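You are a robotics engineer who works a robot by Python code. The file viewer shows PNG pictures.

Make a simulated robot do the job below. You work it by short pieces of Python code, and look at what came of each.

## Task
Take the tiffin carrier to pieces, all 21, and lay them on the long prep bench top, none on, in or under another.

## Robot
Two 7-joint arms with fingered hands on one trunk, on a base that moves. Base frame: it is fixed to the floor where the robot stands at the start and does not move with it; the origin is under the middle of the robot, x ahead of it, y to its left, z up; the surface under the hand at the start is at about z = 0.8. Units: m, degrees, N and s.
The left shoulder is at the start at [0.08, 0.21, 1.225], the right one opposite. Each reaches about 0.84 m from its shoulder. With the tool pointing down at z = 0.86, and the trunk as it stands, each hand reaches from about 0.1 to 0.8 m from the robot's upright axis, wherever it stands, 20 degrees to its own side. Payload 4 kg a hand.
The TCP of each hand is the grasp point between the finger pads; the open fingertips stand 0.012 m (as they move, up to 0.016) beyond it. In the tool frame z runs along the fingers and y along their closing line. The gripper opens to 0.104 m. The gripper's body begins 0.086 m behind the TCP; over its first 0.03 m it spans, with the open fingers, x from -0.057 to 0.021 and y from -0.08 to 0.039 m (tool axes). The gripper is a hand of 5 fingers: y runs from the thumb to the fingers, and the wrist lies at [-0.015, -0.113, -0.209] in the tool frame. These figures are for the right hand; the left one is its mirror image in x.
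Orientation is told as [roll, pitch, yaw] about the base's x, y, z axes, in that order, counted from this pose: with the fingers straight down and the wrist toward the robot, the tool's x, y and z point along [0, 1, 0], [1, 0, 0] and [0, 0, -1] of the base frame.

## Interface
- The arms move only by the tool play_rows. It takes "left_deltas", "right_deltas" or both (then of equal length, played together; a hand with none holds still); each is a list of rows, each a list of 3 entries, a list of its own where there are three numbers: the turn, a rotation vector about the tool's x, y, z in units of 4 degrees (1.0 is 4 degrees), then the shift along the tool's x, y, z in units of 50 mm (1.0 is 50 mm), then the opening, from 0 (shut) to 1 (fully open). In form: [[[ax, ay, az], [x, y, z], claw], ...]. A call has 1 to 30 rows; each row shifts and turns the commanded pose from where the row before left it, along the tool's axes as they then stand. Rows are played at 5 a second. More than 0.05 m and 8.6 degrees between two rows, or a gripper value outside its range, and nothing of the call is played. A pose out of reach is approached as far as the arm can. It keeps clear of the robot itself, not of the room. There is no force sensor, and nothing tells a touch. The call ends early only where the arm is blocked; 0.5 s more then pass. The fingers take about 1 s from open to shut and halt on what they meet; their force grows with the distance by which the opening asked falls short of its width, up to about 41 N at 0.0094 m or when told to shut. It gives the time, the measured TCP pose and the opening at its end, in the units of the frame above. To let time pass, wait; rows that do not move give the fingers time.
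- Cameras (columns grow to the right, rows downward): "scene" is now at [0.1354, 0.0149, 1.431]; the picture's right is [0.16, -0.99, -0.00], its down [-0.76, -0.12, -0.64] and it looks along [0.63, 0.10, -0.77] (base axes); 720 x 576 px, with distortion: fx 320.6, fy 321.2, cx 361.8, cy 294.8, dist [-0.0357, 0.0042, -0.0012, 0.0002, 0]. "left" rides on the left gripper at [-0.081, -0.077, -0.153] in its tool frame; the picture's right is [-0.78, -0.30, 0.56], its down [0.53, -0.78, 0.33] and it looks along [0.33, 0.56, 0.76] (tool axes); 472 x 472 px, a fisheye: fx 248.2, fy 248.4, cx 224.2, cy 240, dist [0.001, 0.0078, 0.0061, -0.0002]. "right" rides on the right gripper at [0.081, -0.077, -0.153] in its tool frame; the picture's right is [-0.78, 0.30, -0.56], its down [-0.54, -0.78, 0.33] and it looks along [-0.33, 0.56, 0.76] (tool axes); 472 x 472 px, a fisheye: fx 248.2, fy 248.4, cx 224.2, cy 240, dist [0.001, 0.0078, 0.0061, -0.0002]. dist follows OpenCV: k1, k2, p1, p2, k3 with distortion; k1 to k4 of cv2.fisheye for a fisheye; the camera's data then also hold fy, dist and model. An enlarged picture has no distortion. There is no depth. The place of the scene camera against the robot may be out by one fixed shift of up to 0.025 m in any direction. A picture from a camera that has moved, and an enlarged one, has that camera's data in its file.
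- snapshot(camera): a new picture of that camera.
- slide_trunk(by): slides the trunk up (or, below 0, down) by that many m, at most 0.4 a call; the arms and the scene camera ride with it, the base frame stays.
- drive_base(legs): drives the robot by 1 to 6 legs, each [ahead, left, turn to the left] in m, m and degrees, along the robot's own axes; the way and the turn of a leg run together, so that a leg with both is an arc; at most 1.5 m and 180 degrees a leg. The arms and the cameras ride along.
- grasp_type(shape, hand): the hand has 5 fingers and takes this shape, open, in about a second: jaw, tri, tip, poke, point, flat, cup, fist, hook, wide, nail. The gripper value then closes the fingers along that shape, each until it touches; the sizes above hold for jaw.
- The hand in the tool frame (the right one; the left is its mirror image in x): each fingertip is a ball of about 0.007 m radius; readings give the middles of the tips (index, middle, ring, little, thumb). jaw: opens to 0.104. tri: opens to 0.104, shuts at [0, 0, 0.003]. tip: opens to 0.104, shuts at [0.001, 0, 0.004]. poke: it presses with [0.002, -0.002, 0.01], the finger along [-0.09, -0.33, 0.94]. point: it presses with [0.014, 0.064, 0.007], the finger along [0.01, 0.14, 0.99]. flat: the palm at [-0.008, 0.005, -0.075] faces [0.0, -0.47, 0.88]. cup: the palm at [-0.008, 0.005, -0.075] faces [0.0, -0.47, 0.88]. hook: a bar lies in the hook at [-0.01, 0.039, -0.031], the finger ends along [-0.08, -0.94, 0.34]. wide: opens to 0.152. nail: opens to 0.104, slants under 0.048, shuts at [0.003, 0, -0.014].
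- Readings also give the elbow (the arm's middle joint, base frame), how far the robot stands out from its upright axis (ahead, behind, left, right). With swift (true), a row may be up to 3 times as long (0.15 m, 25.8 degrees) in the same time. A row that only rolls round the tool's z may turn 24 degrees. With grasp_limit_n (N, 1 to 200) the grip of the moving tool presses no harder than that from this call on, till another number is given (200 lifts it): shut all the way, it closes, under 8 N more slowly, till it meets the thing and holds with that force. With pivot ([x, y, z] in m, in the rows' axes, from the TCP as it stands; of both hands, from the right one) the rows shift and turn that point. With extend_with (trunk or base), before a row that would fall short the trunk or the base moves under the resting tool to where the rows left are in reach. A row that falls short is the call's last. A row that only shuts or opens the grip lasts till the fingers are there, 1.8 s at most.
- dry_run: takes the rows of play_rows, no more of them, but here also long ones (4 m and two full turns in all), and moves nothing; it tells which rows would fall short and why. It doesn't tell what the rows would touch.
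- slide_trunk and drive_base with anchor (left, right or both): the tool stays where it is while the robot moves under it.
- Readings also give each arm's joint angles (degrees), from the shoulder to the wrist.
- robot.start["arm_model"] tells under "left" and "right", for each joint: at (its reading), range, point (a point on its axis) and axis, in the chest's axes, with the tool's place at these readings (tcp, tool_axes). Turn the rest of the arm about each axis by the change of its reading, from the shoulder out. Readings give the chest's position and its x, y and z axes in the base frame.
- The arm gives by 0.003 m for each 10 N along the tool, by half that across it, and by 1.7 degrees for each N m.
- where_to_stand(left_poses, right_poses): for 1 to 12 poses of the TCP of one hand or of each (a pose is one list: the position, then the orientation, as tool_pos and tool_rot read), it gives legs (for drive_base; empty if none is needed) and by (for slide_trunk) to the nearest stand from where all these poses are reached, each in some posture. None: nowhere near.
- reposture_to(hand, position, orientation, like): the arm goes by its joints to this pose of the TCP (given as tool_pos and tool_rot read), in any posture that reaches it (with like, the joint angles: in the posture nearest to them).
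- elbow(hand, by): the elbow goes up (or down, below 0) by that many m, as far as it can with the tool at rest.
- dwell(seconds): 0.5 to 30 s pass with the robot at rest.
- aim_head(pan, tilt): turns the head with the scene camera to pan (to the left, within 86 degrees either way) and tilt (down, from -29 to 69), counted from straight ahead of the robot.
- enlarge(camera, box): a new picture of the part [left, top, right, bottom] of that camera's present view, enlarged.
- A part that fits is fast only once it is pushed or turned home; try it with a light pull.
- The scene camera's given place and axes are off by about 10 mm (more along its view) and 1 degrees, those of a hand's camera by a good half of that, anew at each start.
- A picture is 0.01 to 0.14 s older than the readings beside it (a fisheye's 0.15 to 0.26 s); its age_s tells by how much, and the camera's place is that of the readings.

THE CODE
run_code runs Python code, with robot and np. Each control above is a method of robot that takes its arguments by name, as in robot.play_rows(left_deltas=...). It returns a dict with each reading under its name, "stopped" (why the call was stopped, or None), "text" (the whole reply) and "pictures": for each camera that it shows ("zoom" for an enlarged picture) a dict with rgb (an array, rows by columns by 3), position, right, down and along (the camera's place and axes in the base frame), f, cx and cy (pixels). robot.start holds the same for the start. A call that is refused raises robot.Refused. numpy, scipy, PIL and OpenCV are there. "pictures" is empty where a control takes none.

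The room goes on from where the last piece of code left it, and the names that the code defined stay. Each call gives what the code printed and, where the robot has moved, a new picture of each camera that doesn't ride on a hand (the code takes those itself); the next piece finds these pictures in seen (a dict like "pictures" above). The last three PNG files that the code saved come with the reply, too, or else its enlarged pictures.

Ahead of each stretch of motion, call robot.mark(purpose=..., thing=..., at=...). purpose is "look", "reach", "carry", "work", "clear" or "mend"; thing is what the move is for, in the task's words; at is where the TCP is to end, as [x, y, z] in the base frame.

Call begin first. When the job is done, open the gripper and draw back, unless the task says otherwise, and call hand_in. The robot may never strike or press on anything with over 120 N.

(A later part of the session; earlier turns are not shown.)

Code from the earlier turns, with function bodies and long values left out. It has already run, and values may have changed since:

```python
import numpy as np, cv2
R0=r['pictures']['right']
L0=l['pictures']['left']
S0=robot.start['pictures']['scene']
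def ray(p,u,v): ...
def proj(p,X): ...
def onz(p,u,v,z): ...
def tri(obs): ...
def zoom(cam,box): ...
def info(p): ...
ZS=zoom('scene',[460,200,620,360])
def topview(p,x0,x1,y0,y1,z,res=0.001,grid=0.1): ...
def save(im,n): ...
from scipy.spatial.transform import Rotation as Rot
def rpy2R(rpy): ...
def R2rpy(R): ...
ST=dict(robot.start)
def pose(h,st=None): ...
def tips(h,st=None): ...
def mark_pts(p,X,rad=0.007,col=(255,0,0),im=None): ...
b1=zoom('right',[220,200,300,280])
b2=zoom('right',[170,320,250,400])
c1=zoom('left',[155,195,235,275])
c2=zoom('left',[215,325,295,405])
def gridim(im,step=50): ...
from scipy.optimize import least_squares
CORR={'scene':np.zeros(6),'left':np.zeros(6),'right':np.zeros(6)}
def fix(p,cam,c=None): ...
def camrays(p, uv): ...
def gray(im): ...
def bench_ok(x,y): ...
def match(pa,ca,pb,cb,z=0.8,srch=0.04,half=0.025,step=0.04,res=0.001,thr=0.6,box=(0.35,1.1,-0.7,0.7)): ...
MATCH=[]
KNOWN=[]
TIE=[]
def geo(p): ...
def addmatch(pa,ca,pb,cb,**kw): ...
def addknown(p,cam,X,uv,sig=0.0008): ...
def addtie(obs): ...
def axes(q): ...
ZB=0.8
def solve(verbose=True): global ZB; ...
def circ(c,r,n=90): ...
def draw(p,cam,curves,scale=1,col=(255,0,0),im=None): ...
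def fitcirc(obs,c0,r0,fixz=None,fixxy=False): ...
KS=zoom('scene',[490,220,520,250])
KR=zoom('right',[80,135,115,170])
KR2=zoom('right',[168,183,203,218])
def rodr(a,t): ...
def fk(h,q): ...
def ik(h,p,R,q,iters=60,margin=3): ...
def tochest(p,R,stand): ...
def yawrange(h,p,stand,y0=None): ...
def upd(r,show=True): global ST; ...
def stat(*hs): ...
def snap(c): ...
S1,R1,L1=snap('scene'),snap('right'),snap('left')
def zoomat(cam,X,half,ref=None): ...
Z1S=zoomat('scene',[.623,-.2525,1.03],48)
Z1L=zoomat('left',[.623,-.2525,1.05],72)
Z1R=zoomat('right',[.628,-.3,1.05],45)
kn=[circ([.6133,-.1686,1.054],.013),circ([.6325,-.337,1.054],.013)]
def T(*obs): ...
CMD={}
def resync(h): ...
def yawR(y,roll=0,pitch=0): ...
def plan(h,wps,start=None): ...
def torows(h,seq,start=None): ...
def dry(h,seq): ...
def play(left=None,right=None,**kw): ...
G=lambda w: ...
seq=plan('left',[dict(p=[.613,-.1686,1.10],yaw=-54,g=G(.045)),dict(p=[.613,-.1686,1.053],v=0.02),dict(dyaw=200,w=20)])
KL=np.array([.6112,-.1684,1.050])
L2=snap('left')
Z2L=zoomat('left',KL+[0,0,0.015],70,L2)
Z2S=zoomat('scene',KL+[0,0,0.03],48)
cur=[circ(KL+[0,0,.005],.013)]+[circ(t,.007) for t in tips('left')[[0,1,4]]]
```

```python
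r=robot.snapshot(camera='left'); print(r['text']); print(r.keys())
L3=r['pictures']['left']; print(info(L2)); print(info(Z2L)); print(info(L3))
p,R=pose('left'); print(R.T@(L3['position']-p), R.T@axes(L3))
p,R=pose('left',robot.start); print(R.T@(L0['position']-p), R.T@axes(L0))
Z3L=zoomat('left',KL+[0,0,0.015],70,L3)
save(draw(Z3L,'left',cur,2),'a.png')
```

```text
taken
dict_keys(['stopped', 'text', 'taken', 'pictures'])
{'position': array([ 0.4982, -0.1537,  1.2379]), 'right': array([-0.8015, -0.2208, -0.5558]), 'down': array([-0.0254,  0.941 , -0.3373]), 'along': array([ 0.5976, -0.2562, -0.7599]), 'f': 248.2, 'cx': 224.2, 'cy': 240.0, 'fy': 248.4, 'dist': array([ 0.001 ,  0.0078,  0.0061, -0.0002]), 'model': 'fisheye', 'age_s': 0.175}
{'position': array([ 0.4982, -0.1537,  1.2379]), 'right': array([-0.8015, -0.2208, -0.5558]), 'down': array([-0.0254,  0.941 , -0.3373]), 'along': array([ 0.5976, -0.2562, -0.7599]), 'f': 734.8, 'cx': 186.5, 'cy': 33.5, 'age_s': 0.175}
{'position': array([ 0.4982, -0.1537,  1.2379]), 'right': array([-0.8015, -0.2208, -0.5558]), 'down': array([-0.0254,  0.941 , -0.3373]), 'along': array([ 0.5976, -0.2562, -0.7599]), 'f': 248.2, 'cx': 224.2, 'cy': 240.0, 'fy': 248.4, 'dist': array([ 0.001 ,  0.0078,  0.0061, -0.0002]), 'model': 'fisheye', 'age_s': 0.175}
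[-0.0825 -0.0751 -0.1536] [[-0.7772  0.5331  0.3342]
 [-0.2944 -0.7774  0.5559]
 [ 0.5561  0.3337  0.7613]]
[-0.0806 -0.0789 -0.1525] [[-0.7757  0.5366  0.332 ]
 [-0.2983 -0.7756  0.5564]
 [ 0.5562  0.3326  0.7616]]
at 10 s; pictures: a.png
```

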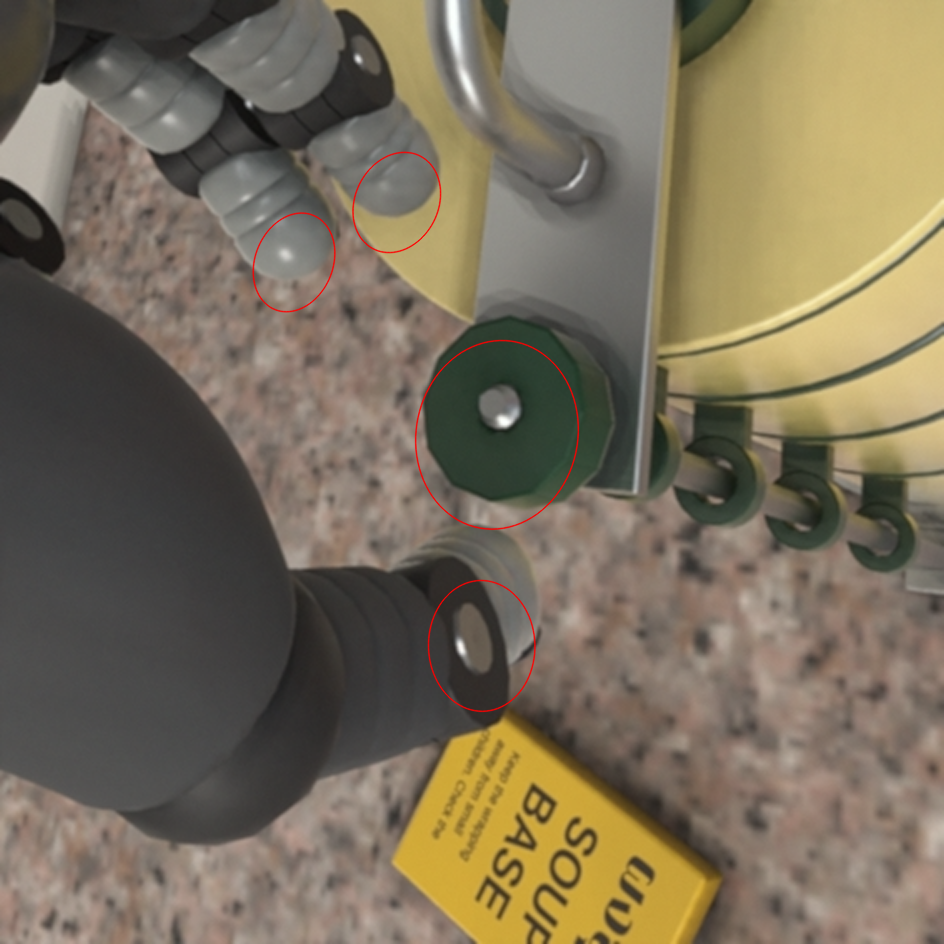

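```python
def orth(A):
    U,_,Vt=np.linalg.svd(A); return U@Vt
Mx=np.diag([-1,1,1.])
RcL=orth(np.array([[-0.7765,0.535,0.333],[-0.2963,-0.7765,0.5562],[0.5561,0.3331,0.7615]]))
RcR=Mx@RcL@Mx
MOUNT={'left':(np.array([-.081,-.077,-.153]),RcL),'right':(np.array([.081,-.077,-.153]),RcR)}
p,R=pose('right',robot.start); print(R.T@axes(R0)-RcR, R.T@(R0['position']-p))
def intool(p,h):
    q=dict(p); t,Rc=MOUNT[h]; q['position']=t; q['right'],q['down'],q['along']=Rc.T; return q
KT=[]
def addkt(p,h,Xt,uv,sig=0.0007): KT.append((h,np.array(Xt),camrays(p,[uv])[0],sig))
ftR=robot.start['right_fingertips']; ftL=robot.start['left_fingertips']
for i,uv in ((0,(128,144)),(1,(204,208)),(2,(295,252))): addkt(b1,'right',ftR[i],uv)
addkt(b2,'right',ftR[4],(211,205))
for i,uv in ((0,(348,208)),(1,(268,266)),(2,(174,309))): addkt(c1,'left',ftL[i],uv)
addkt(c2,'left',ftL[4],(217,222))
for i,uv in ((0,(389/2,168/2)),(1,(286/2,232/2)),(4,(478/2,590/2))): addkt(Z3L,'left',ST['left_fingertips'][i],uv)
KNOWN[:]=[k for k in KNOWN if k[1]=='scene']
KNOWN[:]=[(*k[:4],0.0015) for k in KNOWN]
addmatch(L3,'left',S1,'scene',z=ZB,srch=0.015,half=0.02,step=0.03); addmatch(L3,'left',L1,'left',z=ZB,srch=0.015,half=0.02,step=0.03)
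addtie([(Z1S,'scene',115,218),(Z1L,'left',38,282),(Z3L,'left',496/2,406/2),(KS,'scene',333,239),(KR,'right',220,193)])
addtie([(Z1S,'scene',636,283.5),(Z1L,'left',338,136),(Z1R,'right',693/2,310),(KR2,'right',251,231),(ZS,'scene',566.5,130)])
def pid(p): return tuple(np.round(np.r_[p['position'],p['along']],4))
NUIS={}
def fix(p,cam,c=None,n=None):
    c=CORR[cam] if c is None else c
    n=NUIS.get(pid(p)) if n is None else n
    A=orth(axes(p).astype(float)); B=A@Rot.from_rotvec(c[:3]).as_matrix(); pos=np.array(p['position'])+A@c[3:6]
    if n is not None: B=Rot.from_rotvec(n[:3]).as_matrix()@B; pos=pos+n[3:6]
    q=dict(p); q['position']=pos; q['right'],q['down'],q['along']=B.T
    return q
def solve(verbose=True):
    global ZB
    names=['scene','left','right']; P={}
    for m in MATCH: P[pid(m[0])]=(m[0],m[1]); P[pid(m[3])]=(m[3],m[4])
    for t in TIE:
        for p,c,_ in t: P[pid(p)]=(p,c)
    for k in KNOWN: P[pid(k[0])]=(k[0],k[1])
    ids=list(P); MM=[(pid(m[0]),m[2],pid(m[3]),m[5]) for m in MATCH]; TT=[[(pid(p),rr) for p,c,rr in t] for t in TIE]
    def res(x):
        C={n:x[6*i:6*i+6] for i,n in enumerate(names)}; zb=x[18]; r=[]; Q={}
        r.append(C['scene']/np.array([.012,.012,.012,.015,.015,.015]))
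        for n in ('left','right'): r.append(C[n]/np.array([.007,.007,.007,.004,.004,.004]))
        r.append([(zb-0.8)/0.02])
        for i,k in enumerate(ids):
            n=x[19+6*i:25+6*i]; r.append(n/np.array([.0017]*3+[.001]*3)); q=fix(P[k][0],P[k][1],C[P[k][1]],n); Q[k]=(q['position'],axes(q))
        for ka,ra,kb,rb in MM:
            W=[]
            for k,rr in ((ka,ra),(kb,rb)):
                o,A=Q[k]; d=rr@A.T; W.append(o+d*((zb-o[2])/d[:,2])[:,None])
            r.append(((W[0]-W[1])[:,:2]/0.001).ravel())
        for p,c,X,rr,sig in KNOWN:
            o,A=Q[pid(p)]; r.append(np.cross(X-o,A@rr)/sig)
        for h,Xt,rr,sig in KT:
            t,Rc=MOUNT[h]; o=t+Rc@C[h][3:]; A=Rc@Rot.from_rotvec(C[h][:3]).as_matrix(); r.append(np.cross(Xt-o,A@rr)/sig)
        for t in TT:
            rs=[(Q[k][0],Q[k][1]@rr) for k,rr in t]
            A=sum(np.eye(3)-np.outer(d,d) for o,d in rs); b=sum((np.eye(3)-np.outer(d,d))@o for o,d in rs); X=np.linalg.solve(A,b)
            for o,d in rs: r.append(np.cross(X-o,d)/0.0006)
        return np.concatenate(r)
    x0=np.r_[CORR['scene'],CORR['left'],CORR['right'],ZB,np.concatenate([NUIS.get(k,np.zeros(6)) for k in ids])]
    s=least_squares(res,x0,loss='soft_l1',x_scale=0.01,max_nfev=15)
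    for i,n in enumerate(names): CORR[n]=s.x[6*i:6*i+6]
    ZB=s.x[18]
    for i,k in enumerate(ids): NUIS[k]=s.x[19+6*i:25+6*i]
    sd=np.sqrt(np.diag(np.linalg.inv(s.jac.T@s.jac)))
    if verbose:
        for i,n in enumerate(names): print(n,np.degrees(CORR[n][:3]),CORR[n][3:],'sd',np.degrees(sd[6*i:6*i+3]),sd[6*i+3:6*i+6])
        print('zb',ZB,sd[18],'rms',np.sqrt(np.mean(s.fun**2)))
        for k in ids: print(P[k][1],np.round(np.degrees(NUIS[k][:3]),2),np.round(NUIS[k][3:]*1000,1))
solve()
tipL=T((Z1S,'scene',115,218),(Z1L,'left',38,282),(Z3L,'left',496/2,406/2),(KS,'scene',333,239),(KR,'right',220,193)); print(tipL)
tipR=T((Z1S,'scene',636,283.5),(Z1L,'left',338,136),(Z1R,'right',693/2,310),(KR2,'right',251,231),(ZS,'scene',566.5,130)); print(tipR)
def toolfrom(p,h):
    q=fix(p,h); t,Rc=MOUNT[h]; c=CORR[h]; A=Rc@Rot.from_rotvec(c[:3]).as_matrix(); o=t+Rc@c[3:]
    R=axes(q)@A.T; return q['position']-R@o,R
pp,RR=toolfrom(L3,'left'); print('tool from picture',pp,R2rpy(RR),'cmd',CMD['left'][0],'read',ST['left_tool_pos'])
```

```text
[[ 0.0008 -0.0001 -0.0018]
 [-0.0009 -0.0001  0.0003]
 [-0.0016 -0.0004 -0.001 ]] [ 0.0819 -0.077  -0.1517]
left scene 242 [0.0018 0.0047]
left left 181 [0.002  0.0043]
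scene [-0.8146 -0.4337  0.1059] [ 0.0104  0.0054 -0.0015] sd [0.0764 0.1167 0.1243] [0.0013 0.0011 0.0015]
left [ 0.0943  0.5697 -0.1521] [-0.0042 -0.0038  0.0026] sd [0.0952 0.0878 0.1182] [0.0004 0.0005 0.001 ]
right [-0.5571 -0.4126 -0.0626] [-0.003  -0.0016 -0.0026] sd [0.1116 0.0988 0.1233] [0.0006 0.0006 0.0013]
zb 0.8021932665994276 0.0017461409552135228 rms 0.3145094069468009
scene [0.01 0.01 0.  ] [ 0.3 -0.2  0.4]
right [-0.07  0.   -0.06] [-0.5 -0.5  1.2]
left [-0.07 -0.04  0.04] [ 0.4 -0.1  0.1]
scene [-0. -0. -0.] [-0.3  0.1 -0.4]
right [0.05 0.01 0.05] [-0.1  0.9  0.3]
left [0.07 0.01 0.  ] [ 0.  -0.1 -0.1]
left [ 0.04  0.04 -0.04] [0.8 2.1 0. ]
(array([ 0.6086, -0.1684,  1.059 ]), [0.0006, 0.0007, 0.001, 0.0002, 0.0011])
(array([ 0.6271, -0.3354,  1.0574]), [0.0001, 0.0006, 0.0004, 0.0012, 0.0006])
tool from picture [ 0.6098 -0.1667  1.085 ] [ -0.118   -0.1727 -53.9133] cmd [ 0.6112 -0.1684  1.085 ] read [0.6092, -0.1666, 1.0844]
at 10 s; pictures: none, as the robot has not moved
```

```python
# bias: true pose = CMD + bias ; fold it into CMD
CMD['left'][0]=CMD['left'][0]+np.array([-0.0015,0.0016,0.0])
KL=np.array([.609,-.1684,1.051])
robot.mark(purpose='reach',thing='left knob nut',at=[.609,-.168,1.055])
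play(left=plan('left',[dict(p=[KL[0],KL[1],1.075],yaw=-42,g=G(.038),n=2),dict(p=[KL[0],KL[1],1.0555],v=0.01),dict(g=0)]),grasp_limit_n=15)
print(ST['left_fingertips'])
A=snap('left'); ZA=zoomat('left',KL+[0,0,0.01],50,A); ZB_=zoomat('scene',KL+[0,0,0.01],32)
```

```text
left t 12.5 [0.609, -0.1686, 1.0556] [0.1, -0.3, -42.0] w 0.0176 err mm [ 0.  -0.2  0.1] deg [-0.1 -0.3  0. ]
[[-0.0093, 0.0155, 0.0046], [0.0102, 0.0157, 0.0038], [0.0248, -0.0064, -0.0605], [0.0363, -0.0071, -0.0657], [-0.0006, -0.0178, 0.0027]]
at 12 s; pictures: scene, 050_zoom.png, 052_zoom.png
```

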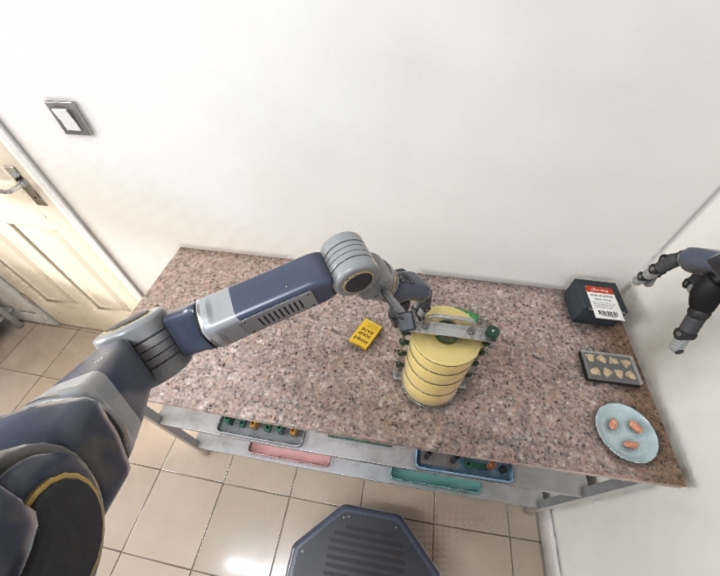

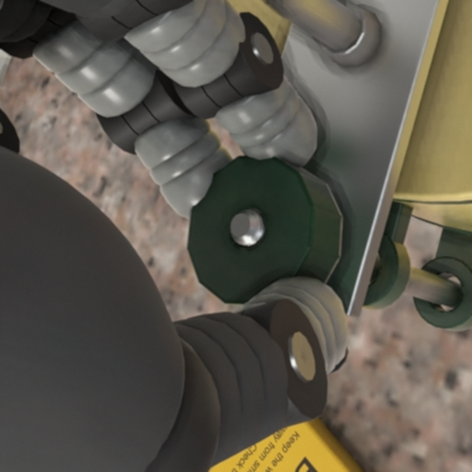

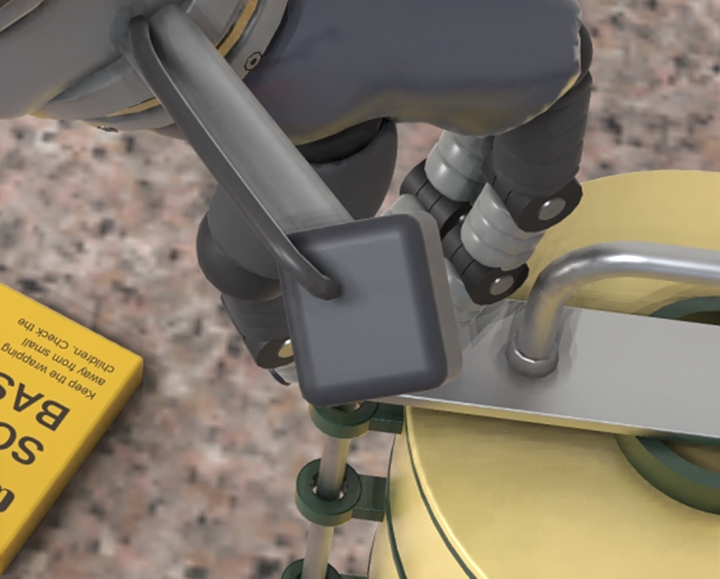

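```python
robot.mark(purpose='work',thing='left knob nut',at=[.609,-.168,1.056])
play(left=plan('left',[dict(dyaw=105,w=15)]))
print(ST['left_fingertips'])
A2=snap('left'); ZA2=zoomat('left',KL+[0,0,0.01],50,A2); ZB2=zoomat('scene',[.62,-.25,1.0],60); ZC2=zoomat('right',KL,25)
```

```text
left t 14.5 [0.6094, -0.1689, 1.056] [-0.1, -0.7, 63.3] w 0.0184 err mm [ 0.4 -0.5  0.5] deg [ 0.6 -0.4  0.3]
[[-0.0086, 0.0143, 0.0029], [0.0096, 0.0142, 0.0047], [0.025, -0.0036, -0.0646], [0.0373, -0.0053, -0.0696], [-0.0013, -0.0152, 0.0026]]
at 14 s; pictures: scene, 056_zoom.png, 058_zoom.png, 060_zoom.png
```

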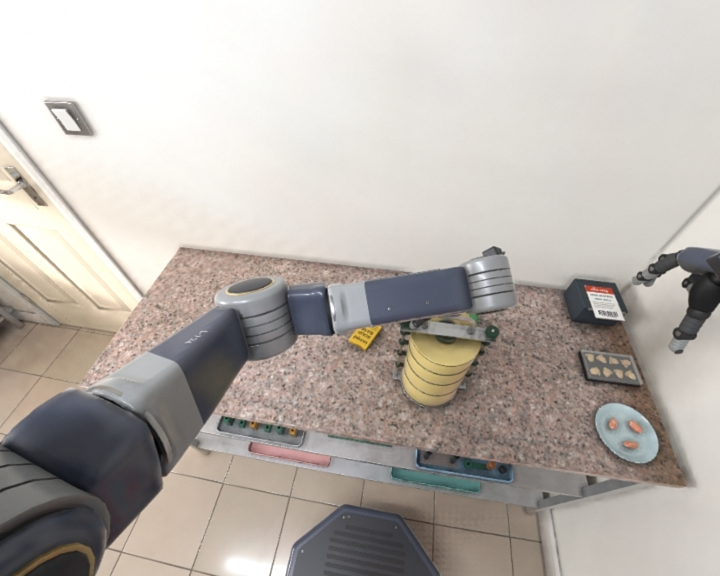

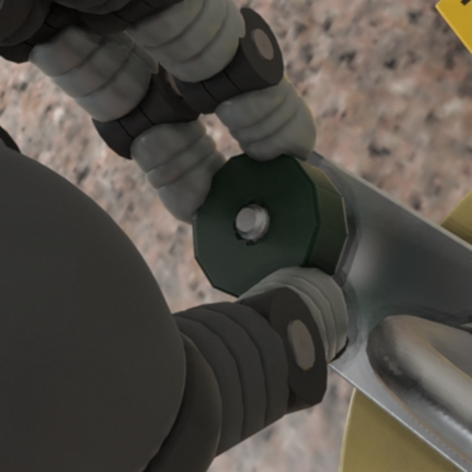

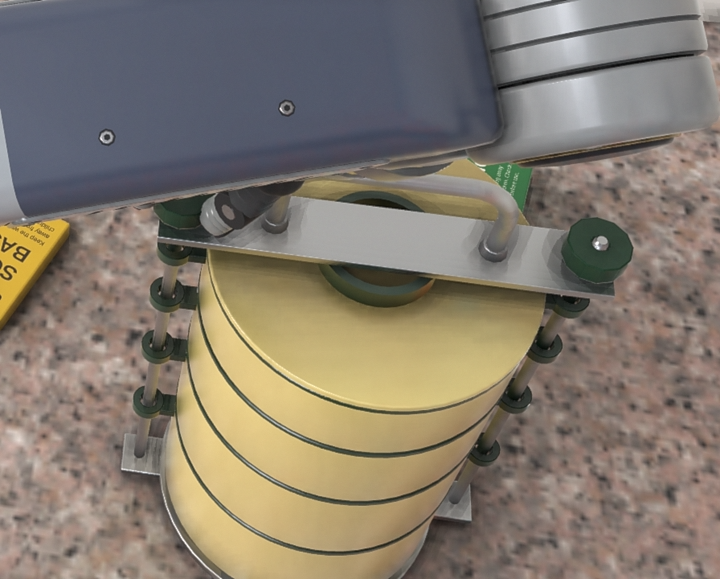

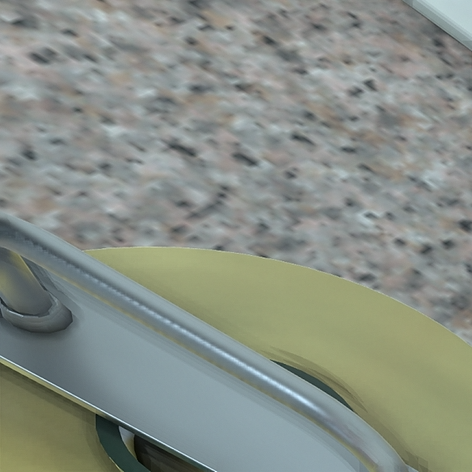

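```python
Z=zoomat('left',KL+[0,0,0.004],22,A2); Z_=zoomat('scene',KL+[0,0,-0.005],12)
```

```text
at 14 s; pictures: 062_zoom.png, 064_zoom.png
```

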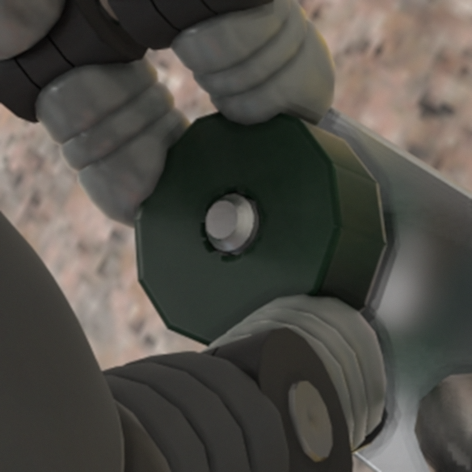

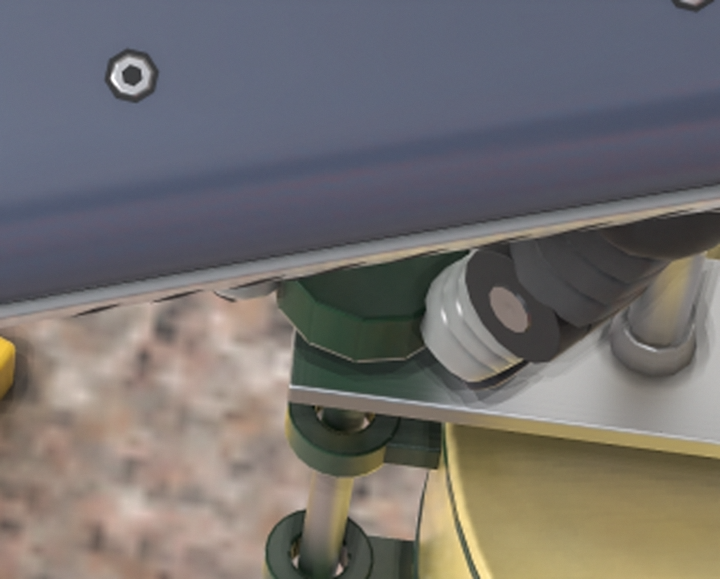

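```python
robot.mark(purpose='work',thing='left knob nut',at=[.609,-.168,1.060])
play(left=plan('left',[dict(dp=[0,0,0.004],n=2)]))
print(ST['left_fingertips'])
A3=snap('left'); Z=zoomat('left',KL+[0,0,0.008],22,A3); Z_=zoomat('scene',KL+[0,0,-0.005],12); ZB3=zoomat('scene',[.62,-.25,1.0],60)
```

```text
left t 15.3 [0.6093, -0.1679, 1.0561] [0.0, -0.1, 63.1] w 0.0167 err mm [ 0.3  0.5 -3.4] deg [ 0.1 -0.   0.1]
[[-0.0092, 0.0153, 0.0041], [0.0089, 0.0149, 0.0038], [0.025, -0.0036, -0.0646], [0.0373, -0.0053, -0.0696], [-0.0015, -0.017, 0.003]]
at 15 s; pictures: scene, 067_zoom.png, 069_zoom.png, 071_zoom.png
```

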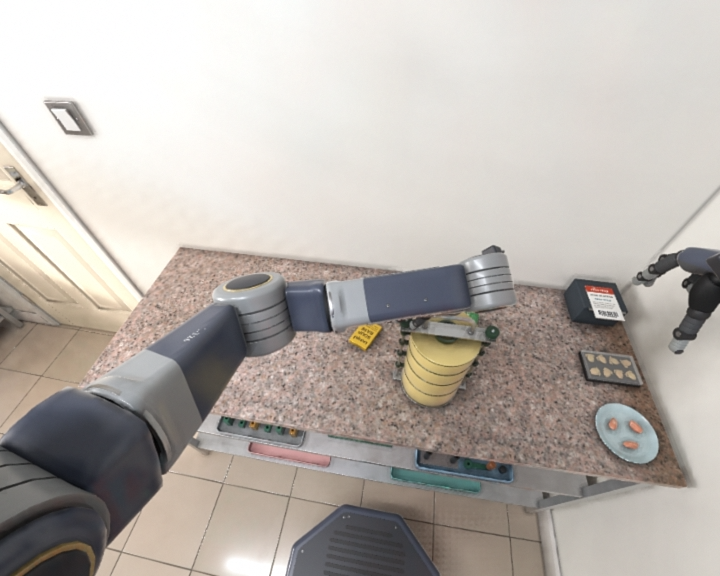

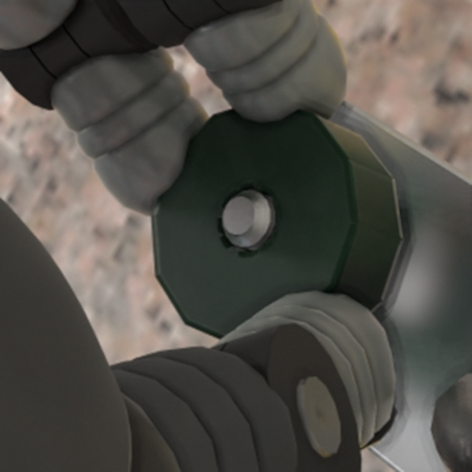

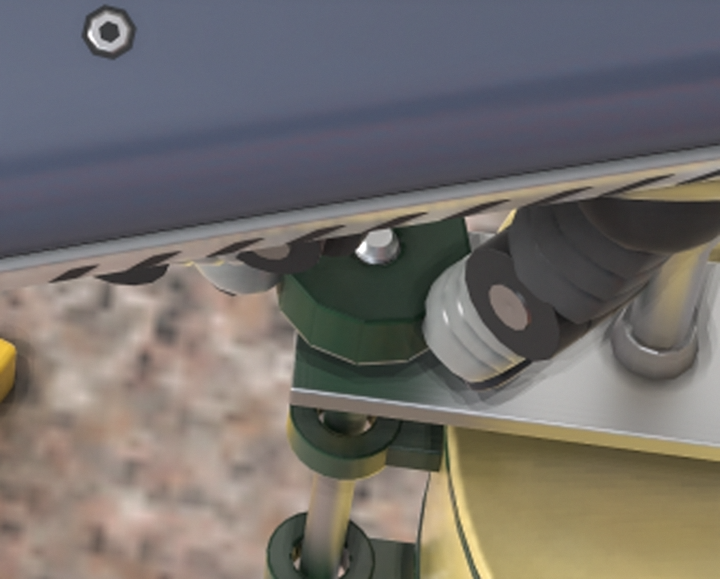

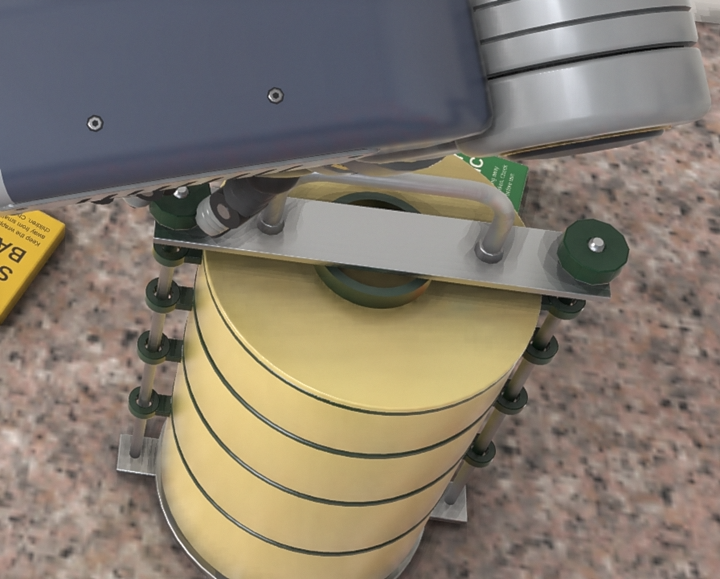

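```python
def stroke(h,z0,rise,ang=105,wopen=0.031):
    p=CMD[h][0]
    return [dict(g=G(wopen)),dict(p=[p[0],p[1],z0],dyaw=-ang,w=22),dict(g=0),dict(dyaw=ang,w=18,dp=[0,0,rise])]
robot.mark(purpose='work',thing='left knob nut',at=[.609,-.168,1.058])
w=[dict(dp=[0,0,-0.0035])]
for i in range(3): w+=stroke('left',1.0560+0.0005*i,0.0005)
seq=plan('left',w); print(len(seq))
try:
    play(left=seq)
except robot.Refused as e: print('refused',e)
print(ST['left_fingertips'])
A3=snap('left'); Z=zoomat('left',KL+[0,0,0.008],22,A3); Z_=zoomat('scene',KL+[0,0,-0.005],12)
```

```text
40
left t 29.1 [0.609, -0.1693, 1.0575] [0.1, 0.0, 63.3] w 0.0164 err mm [ 0.  -0.9  0. ] deg [0.  0.1 0.3]
[[-0.0094, 0.0138, 0.0035], [0.0104, 0.0148, 0.0035], [0.0243, -0.0062, -0.0652], [0.0372, -0.0052, -0.0696], [-0.0003, -0.0159, 0.0028]]
at 29 s; pictures: scene, 076_zoom.png, 078_zoom.png
```

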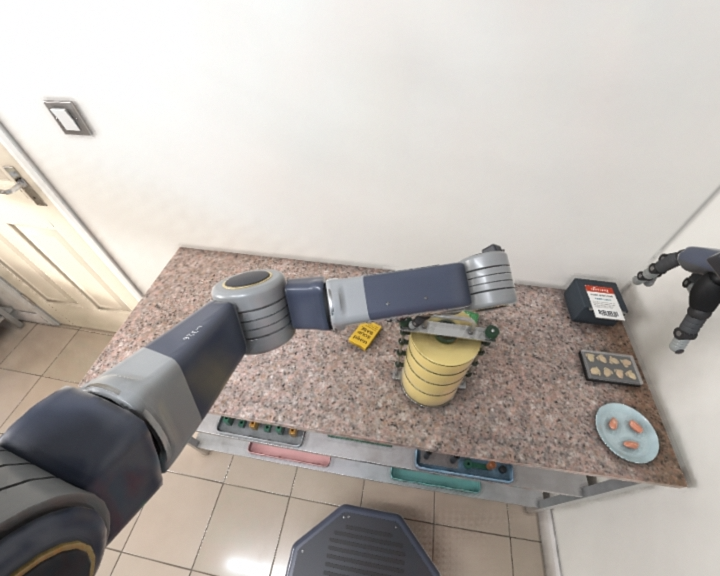

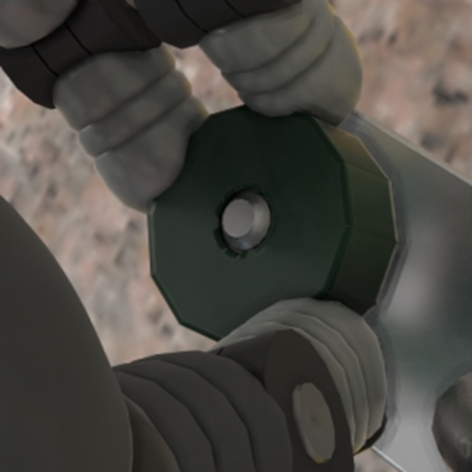

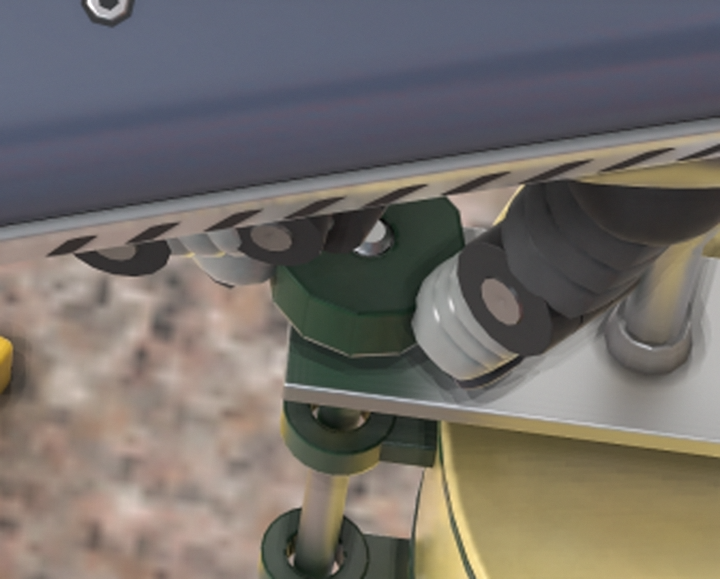

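```python
robot.mark(purpose='work',thing='left knob nut',at=[.609,-.168,1.060])
w=[]
for i in range(4): w+=stroke('left',1.0565+0.0003*i,0.0005 if i<3 else 0.003)
play(left=plan('left',w))
print(ST['left_fingertips'])
A3=snap('left'); Z=zoomat('left',KL+[0,0,0.008],22,A3); Z_=zoomat('scene',KL+[0,0,-0.005],12)
```

```text
left t 47.7 [0.6095, -0.1687, 1.0612] [-0.1, 0.0, 63.2] w 0.016 err mm [ 0.5 -0.3  0.8] deg [-0.  -0.1  0.2]
[[-0.0093, 0.0151, 0.0041], [0.0088, 0.0146, 0.0038], [0.0249, -0.0043, -0.0652], [0.0367, -0.0056, -0.0711], [0.001, -0.017, 0.0027]]
at 48 s; pictures: scene, 083_zoom.png, 085_zoom.png
```

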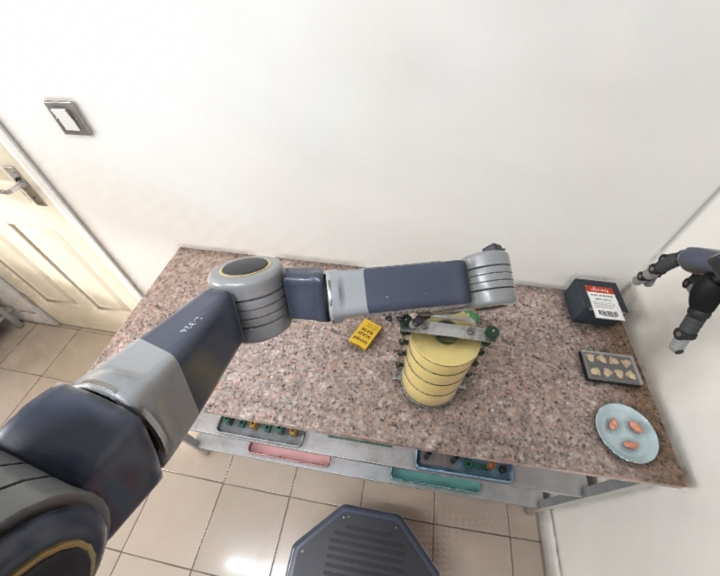

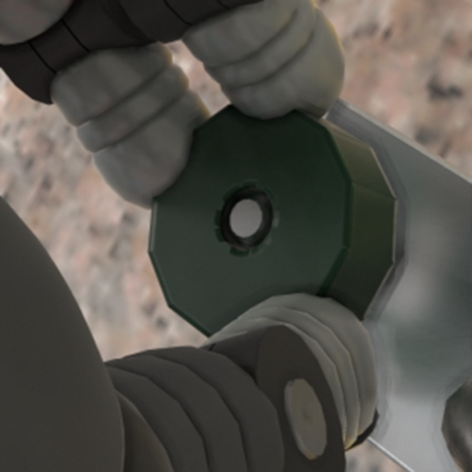

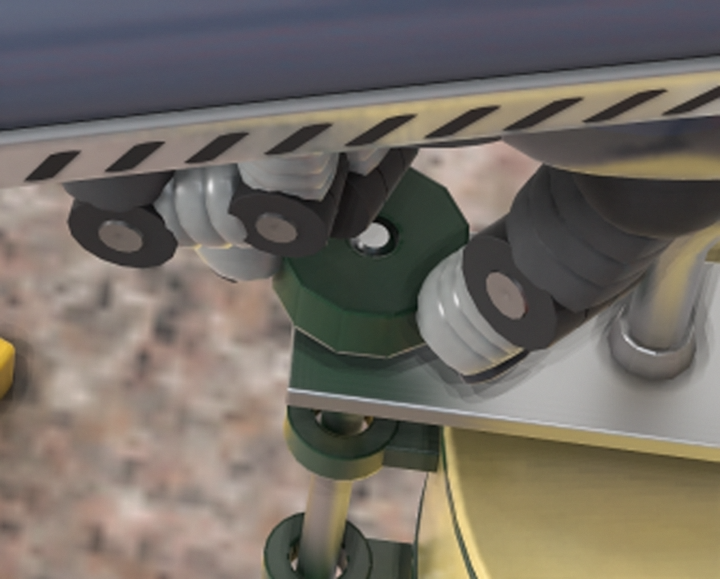

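```python
robot.mark(purpose='work',thing='left knob nut',at=[.609,-.168,1.061])
w=[]
for i in range(3): w+=stroke('left',1.0575+0.0003*i,0.0004 if i<2 else 0.0025)
play(left=plan('left',w))
print(ST['left_fingertips'],ST['left_elbow'],ST['chest position'])
A3=snap('left'); Z=zoomat('left',KL+[0,0,0.008],22,A3); Z_=zoomat('scene',KL+[0,0,-0.005],12)
```

```text
left t 61.9 [0.61, -0.1688, 1.0604] [-0.1, -0.1, 63.0] w 0.0147 err mm [ 1.  -0.4 -0.2] deg [ 0.  -0.1 -0. ]
[[-0.0092, 0.0152, 0.0041], [0.0092, 0.0132, 0.004], [0.0254, -0.0054, -0.0646], [0.0372, -0.0052, -0.0704], [0.0004, -0.0179, 0.0032]] [0.4482, 0.0268, 1.267] [0.1149, -0.2017, 1.3741]
at 62 s; pictures: scene, 090_zoom.png, 092_zoom.png
```

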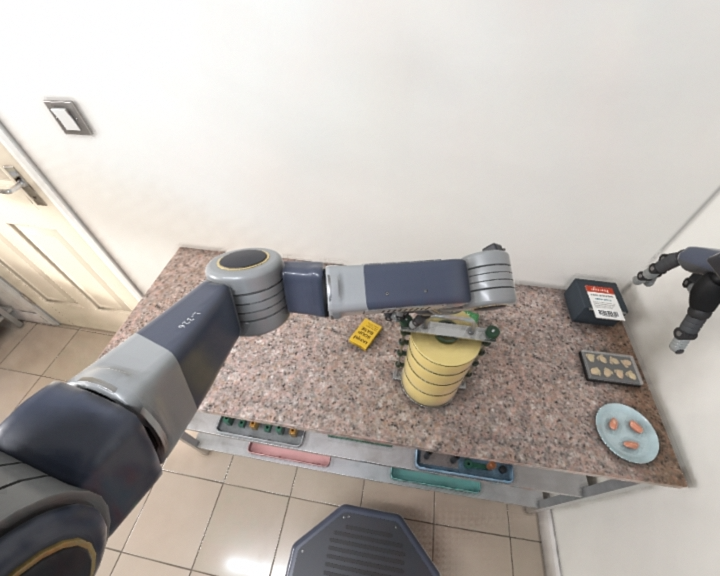

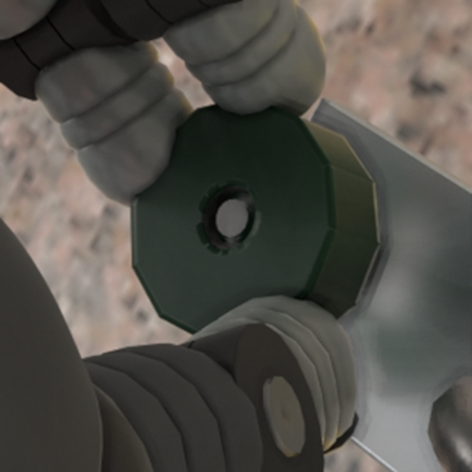

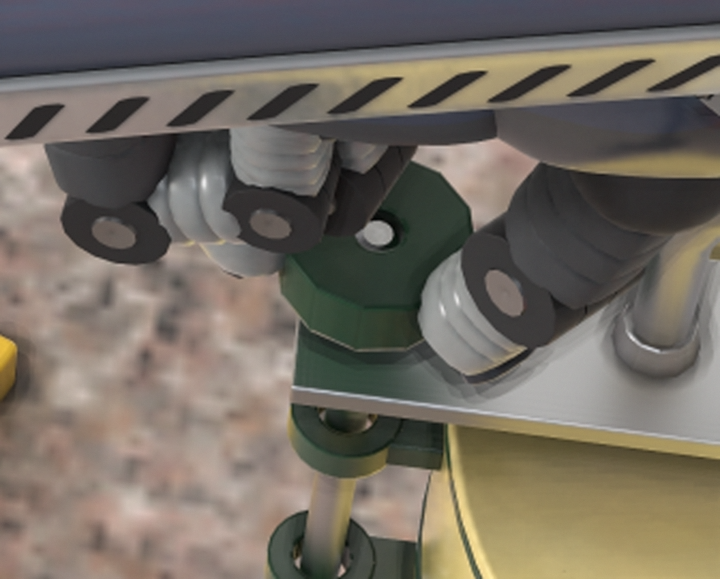

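```python
nL=11
def batchL(k,pull=0.0025):
    global nL
    w=[]
    for i in range(k):
        z=1.0555+0.00024*nL; w+=stroke('left',z,0.0003 if i<k-1 else pull); nL+=1
    robot.mark(purpose='work',thing='left knob nut',at=[.609,-.168,round(z+pull,4)])
    play(left=plan('left',w))
    print(nL,ST['left_fingertips'],ST['left_elbow'])
    A3=snap('left'); Z=zoomat('left',KL+[0,0,0.008],22,A3); Z_=zoom('scene',[391,311,421,335])
    return Z,Z_
Z,Z_=batchL(5)
```

```text
left t 84.9 [0.6083, -0.1686, 1.0652] [0.1, -0.2, 63.2] w 0.0185 err mm [-0.7 -0.2  3.6] deg [ 0.2 -0.   0.2]
16 [[-0.009, 0.0161, 0.0039], [0.0086, 0.015, 0.0036], [0.0247, -0.0039, -0.0661], [0.0376, -0.0048, -0.0702], [0.0001, -0.0165, 0.0019]] [0.4507, 0.0229, 1.2722]
at 85 s; pictures: scene, 098_zoom.png, 099_zoom.png
```

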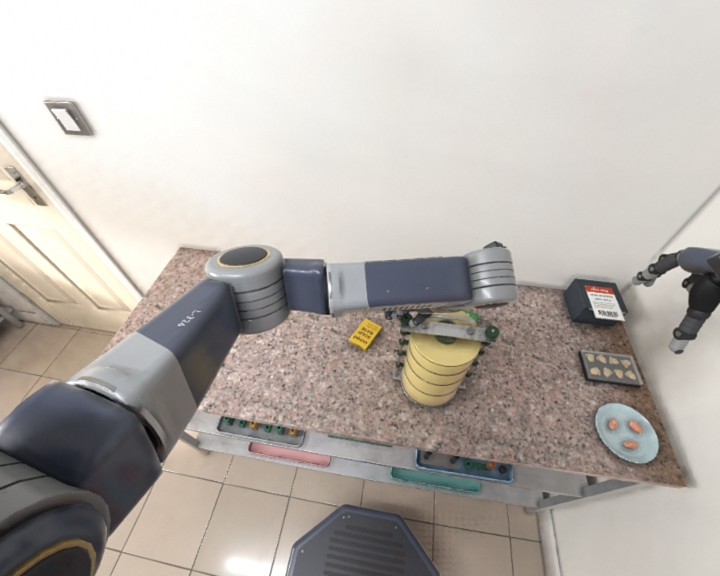

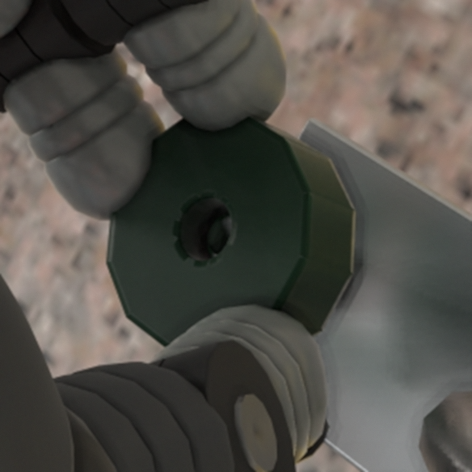

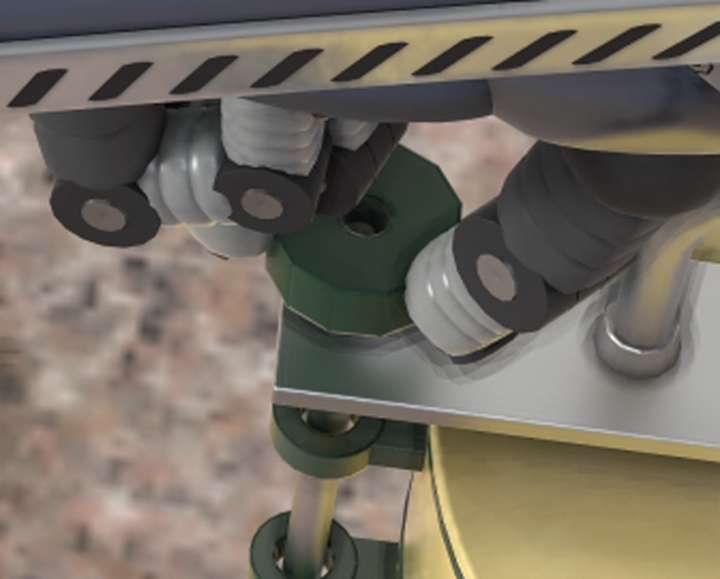

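```python
robot.mark(purpose='carry',thing='left knob nut',at=[.49,-.11,.815])
play(left=plan('left',[dict(dp=[0,0,0.012],v=0.004),dict(dp=[0,0,0.02],v=0.01)]))
Z_=zoom('scene',[371,291,431,339]); Z=zoomat('left',KL+[0,0,0.025],40)
seq=plan('left',[dict(p=[.56,-.11,1.09],yaw=20),dict(p=[.49,-.10,.93],yaw=-25),dict(p=[.49,-.10,.815])]); print(len(seq)); dry('left',seq)
```

```text
left t 86.5 [0.6098, -0.1682, 1.0976] [0.3, -0.2, 62.9] w 0.0191 err mm [0.8 0.2 4. ] deg [ 0.3  0.2 -0.1]
15
every row is in reach
left fingertips at the last pose, as now bent (base frame): [[0.502, -0.115, 0.814], [0.508, -0.097, 0.814], [0.498, -0.075, 0.884], [0.502, -0.064, 0.888], [0.476, -0.093, 0.815]]
at 86 s; pictures: scene, 102_zoom.png, 104_zoom.png
```

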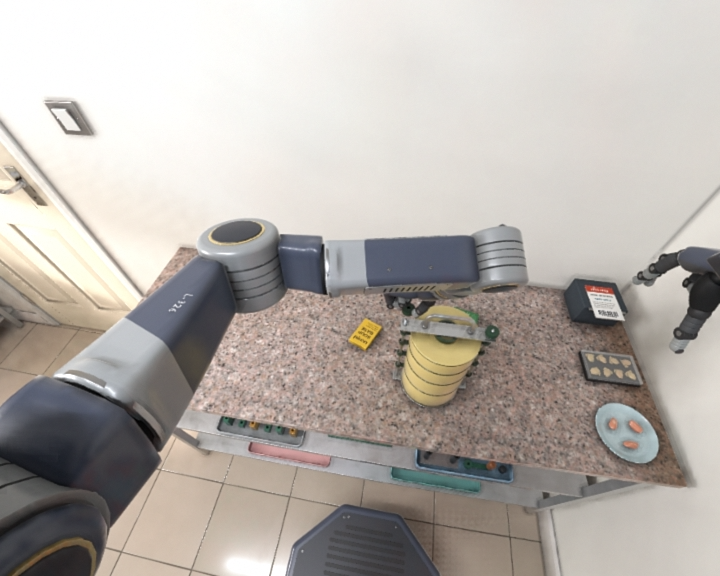

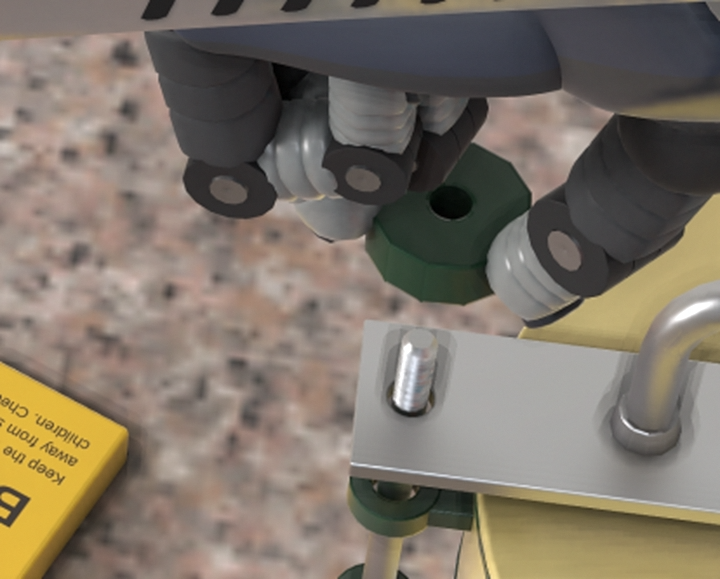

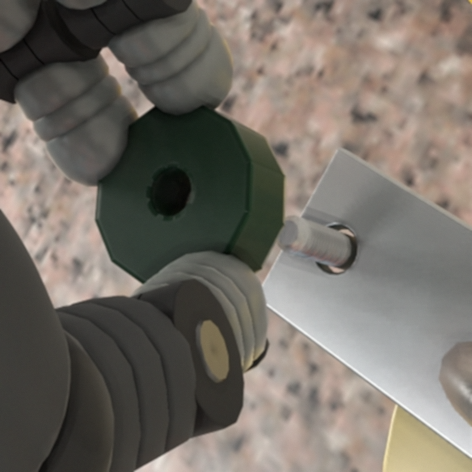

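```python
def trim(h,gain=0.6):
    p,R=pose(h); e=p-CMD[h][0]
    CMD[h][0]=CMD[h][0]+np.where(np.abs(e)>0.0025,0.9,gain*0.5)*e
    rv=Rot.from_matrix(R@CMD[h][1].T).as_rotvec(); CMD[h][1]=Rot.from_rotvec(rv*(0.9 if np.linalg.norm(rv)>0.008 else 0.3)).as_matrix()@CMD[h][1]
def toolray(p,h,u,v):
    return ray(fix(intool(p,h),h,n=np.zeros(6)),u,v)
o,d=toolray(Z,'left',170,192); s=-(o[:2]@d[:2])/(d[:2]@d[:2]); print('nut top in tool',o+s*d)
trim('left')
def hold(h,n): return [tuple(CMD[h])]*n
KR_=np.array([.6275,-.3354,1.0495])
sl=plan('left',[dict(p=[.575,-.115,1.10],yaw=35),dict(p=[.50,-.10,.98],yaw=-15),dict(p=[.49,-.10,.84],yaw=-25)])
sr=hold('right',6)+plan('right',[dict(p=[KR_[0],KR_[1],1.095],yaw=-51,g=G(.040),n=9)])
print(len(sl),len(sr))
robot.mark(purpose='carry',thing='left knob nut',at=[.49,-.10,.815])
play(left=sl,right=sr)
L4=snap('left'); R4=snap('right'); S4=snap('scene')
addmatch(L4,'left',S1,'scene',z=ZB,srch=0.012,half=0.02,step=0.03); addmatch(L4,'left',L1,'left',z=ZB,srch=0.012,half=0.02,step=0.03)
addmatch(R4,'right',S1,'scene',z=ZB,srch=0.012,half=0.02,step=0.03);addmatch(R4,'right',R1,'right',z=ZB,srch=0.012,half=0.02,step=0.03)
Z4R=zoomat('right',KR_+[0,0,0.02],60,R4); Z4L=zoomat('left',[.49,-.1,.83],70,L4); Z4S=zoomat('scene',KR_+[0,0,.03],40,S4)
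print(ST['right_fingertips'])
```

```text
nut top in tool [-0.0007  0.0007  0.0019]
15 15
left t 90.8 [0.4936, -0.1011, 0.8381] [0.2, -0.2, -24.9] w 0.0182 err mm [ 3.6 -1.1 -1.9] deg [ 0.1 -0.3  0.1]
right t 90.8 [0.627, -0.3331, 1.095] [0.0, 0.4, -51.0] w 0.0395 err mm [-0.5  2.3  0. ] deg [ 0.3  0.3 -0. ]
left scene 128 [ 0.0001 -0.0005]
left left 95 [0.0001 0.0014]
right scene 129 [-0.001   0.0011]
right right 150 [-0.001   0.0012]
[[0.0093, 0.0268, 0.0043], [-0.0092, 0.0272, 0.0038], [-0.0245, -0.0068, -0.0561], [-0.0356, -0.0079, -0.0616], [0.0005, -0.0278, 0.0026]]
at 91 s; pictures: scene, 111_zoom.png, 112_zoom.png, 113_zoom.png
```

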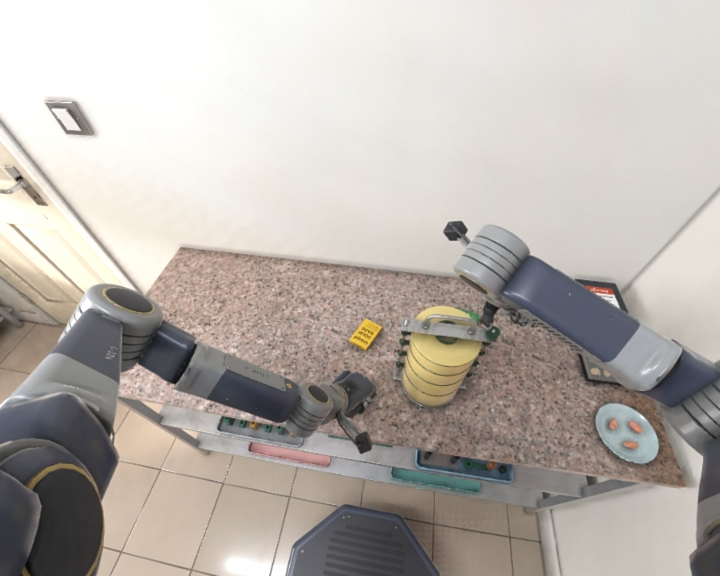

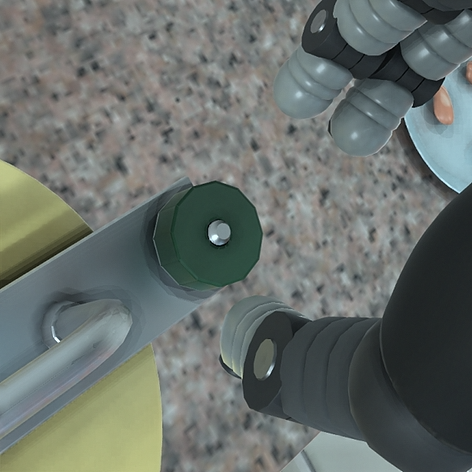

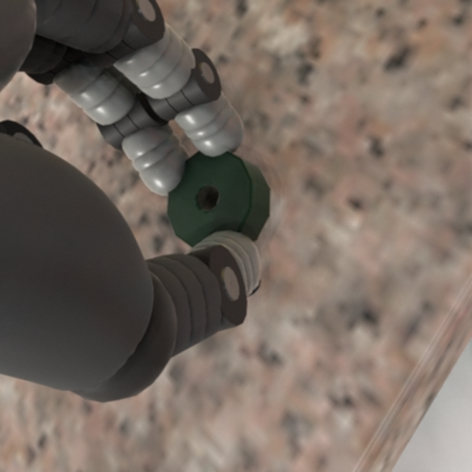

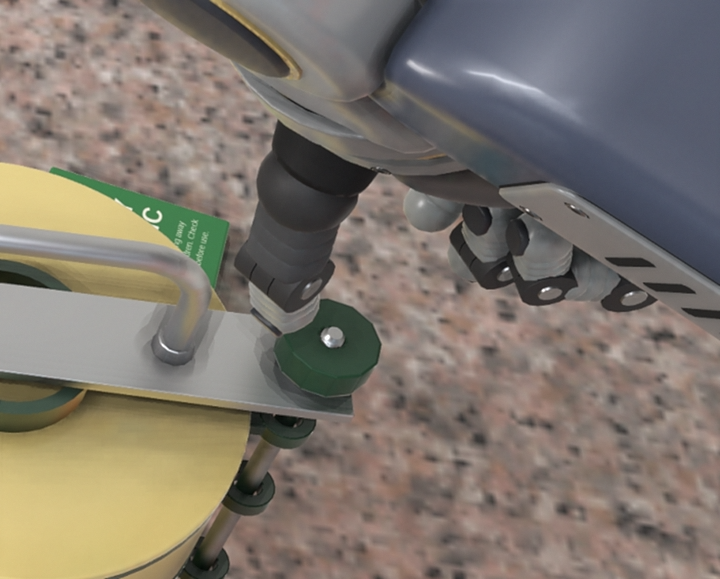

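```python
ft=ST['right_fingertips']
for i,uv in ((0,(304,90)),(1,(360,127)),(4,(256,333))): addkt(Z4R,'right',ft[i],uv)
addtie([(Z4R,'right',222,231),(Z4S,'scene',333,335)])
solve()
print('tipR',T((Z4R,'right',222,231),(Z4S,'scene',333,335)))
for h,p in(('left',L4),('right',R4)):
    pp,RR=toolfrom(p,h); print(h,'tool from picture',pp,R2rpy(RR),'cmd',CMD[h][0],'read',ST[h+'_tool_pos'])
```

```text
scene [-0.8201 -0.3585  0.1425] [ 0.0098  0.0054 -0.0012] sd [0.0743 0.1084 0.1185] [0.0013 0.0011 0.0014]
left [ 0.1652  0.6152 -0.1413] [-0.0043 -0.0035  0.0022] sd [0.0884 0.0738 0.1099] [0.0004 0.0004 0.0009]
right [-0.6776 -0.3647 -0.0549] [-0.0035 -0.0019 -0.0035] sd [0.1014 0.0838 0.1151] [0.0004 0.0005 0.0009]
zb 0.8024755163102676 0.001369892543021547 rms 0.32320727070511734
scene [0.01 0.01 0.  ] [ 0.4 -0.2  0.3]
right [-0.04 -0.05 -0.05] [-0.3 -0.9  0.8]
left [-0.05 -0.01  0.03] [ 0.7 -0.1 -0.4]
scene [-0.  0.  0.] [-0.5  0.2 -0.3]
right [ 0.09 -0.02  0.08] [-0.   0.4  0.1]
left [0.08 0.06 0.  ] [ 0.3 -0.1 -0.3]
left [ 0.07  0.02 -0.04] [ 0.7  1.7 -0.3]
left [-0.08 -0.03  0.02] [-2.4  1.1  1.1]
right [ 0.02  0.14 -0.04] [0.4 0.  0.7]
scene [-0. -0. -0.] [ 0. -0.  0.]
tipR (array([ 0.626 , -0.3352,  1.0594]), [0.0, 0.0])
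left tool from picture [ 0.4904 -0.0991  0.8403] [  0.2115  -0.1196 -24.767 ] cmd [ 0.49 -0.1   0.84] read [0.4936, -0.1011, 0.8381]
right tool from picture [ 0.6252 -0.3344  1.0961] [ -0.0893   0.4711 -50.9559] cmd [ 0.6275 -0.3354  1.095 ] read [0.627, -0.3331, 1.095]
at 91 s; pictures: none, as the robot has not moved
```

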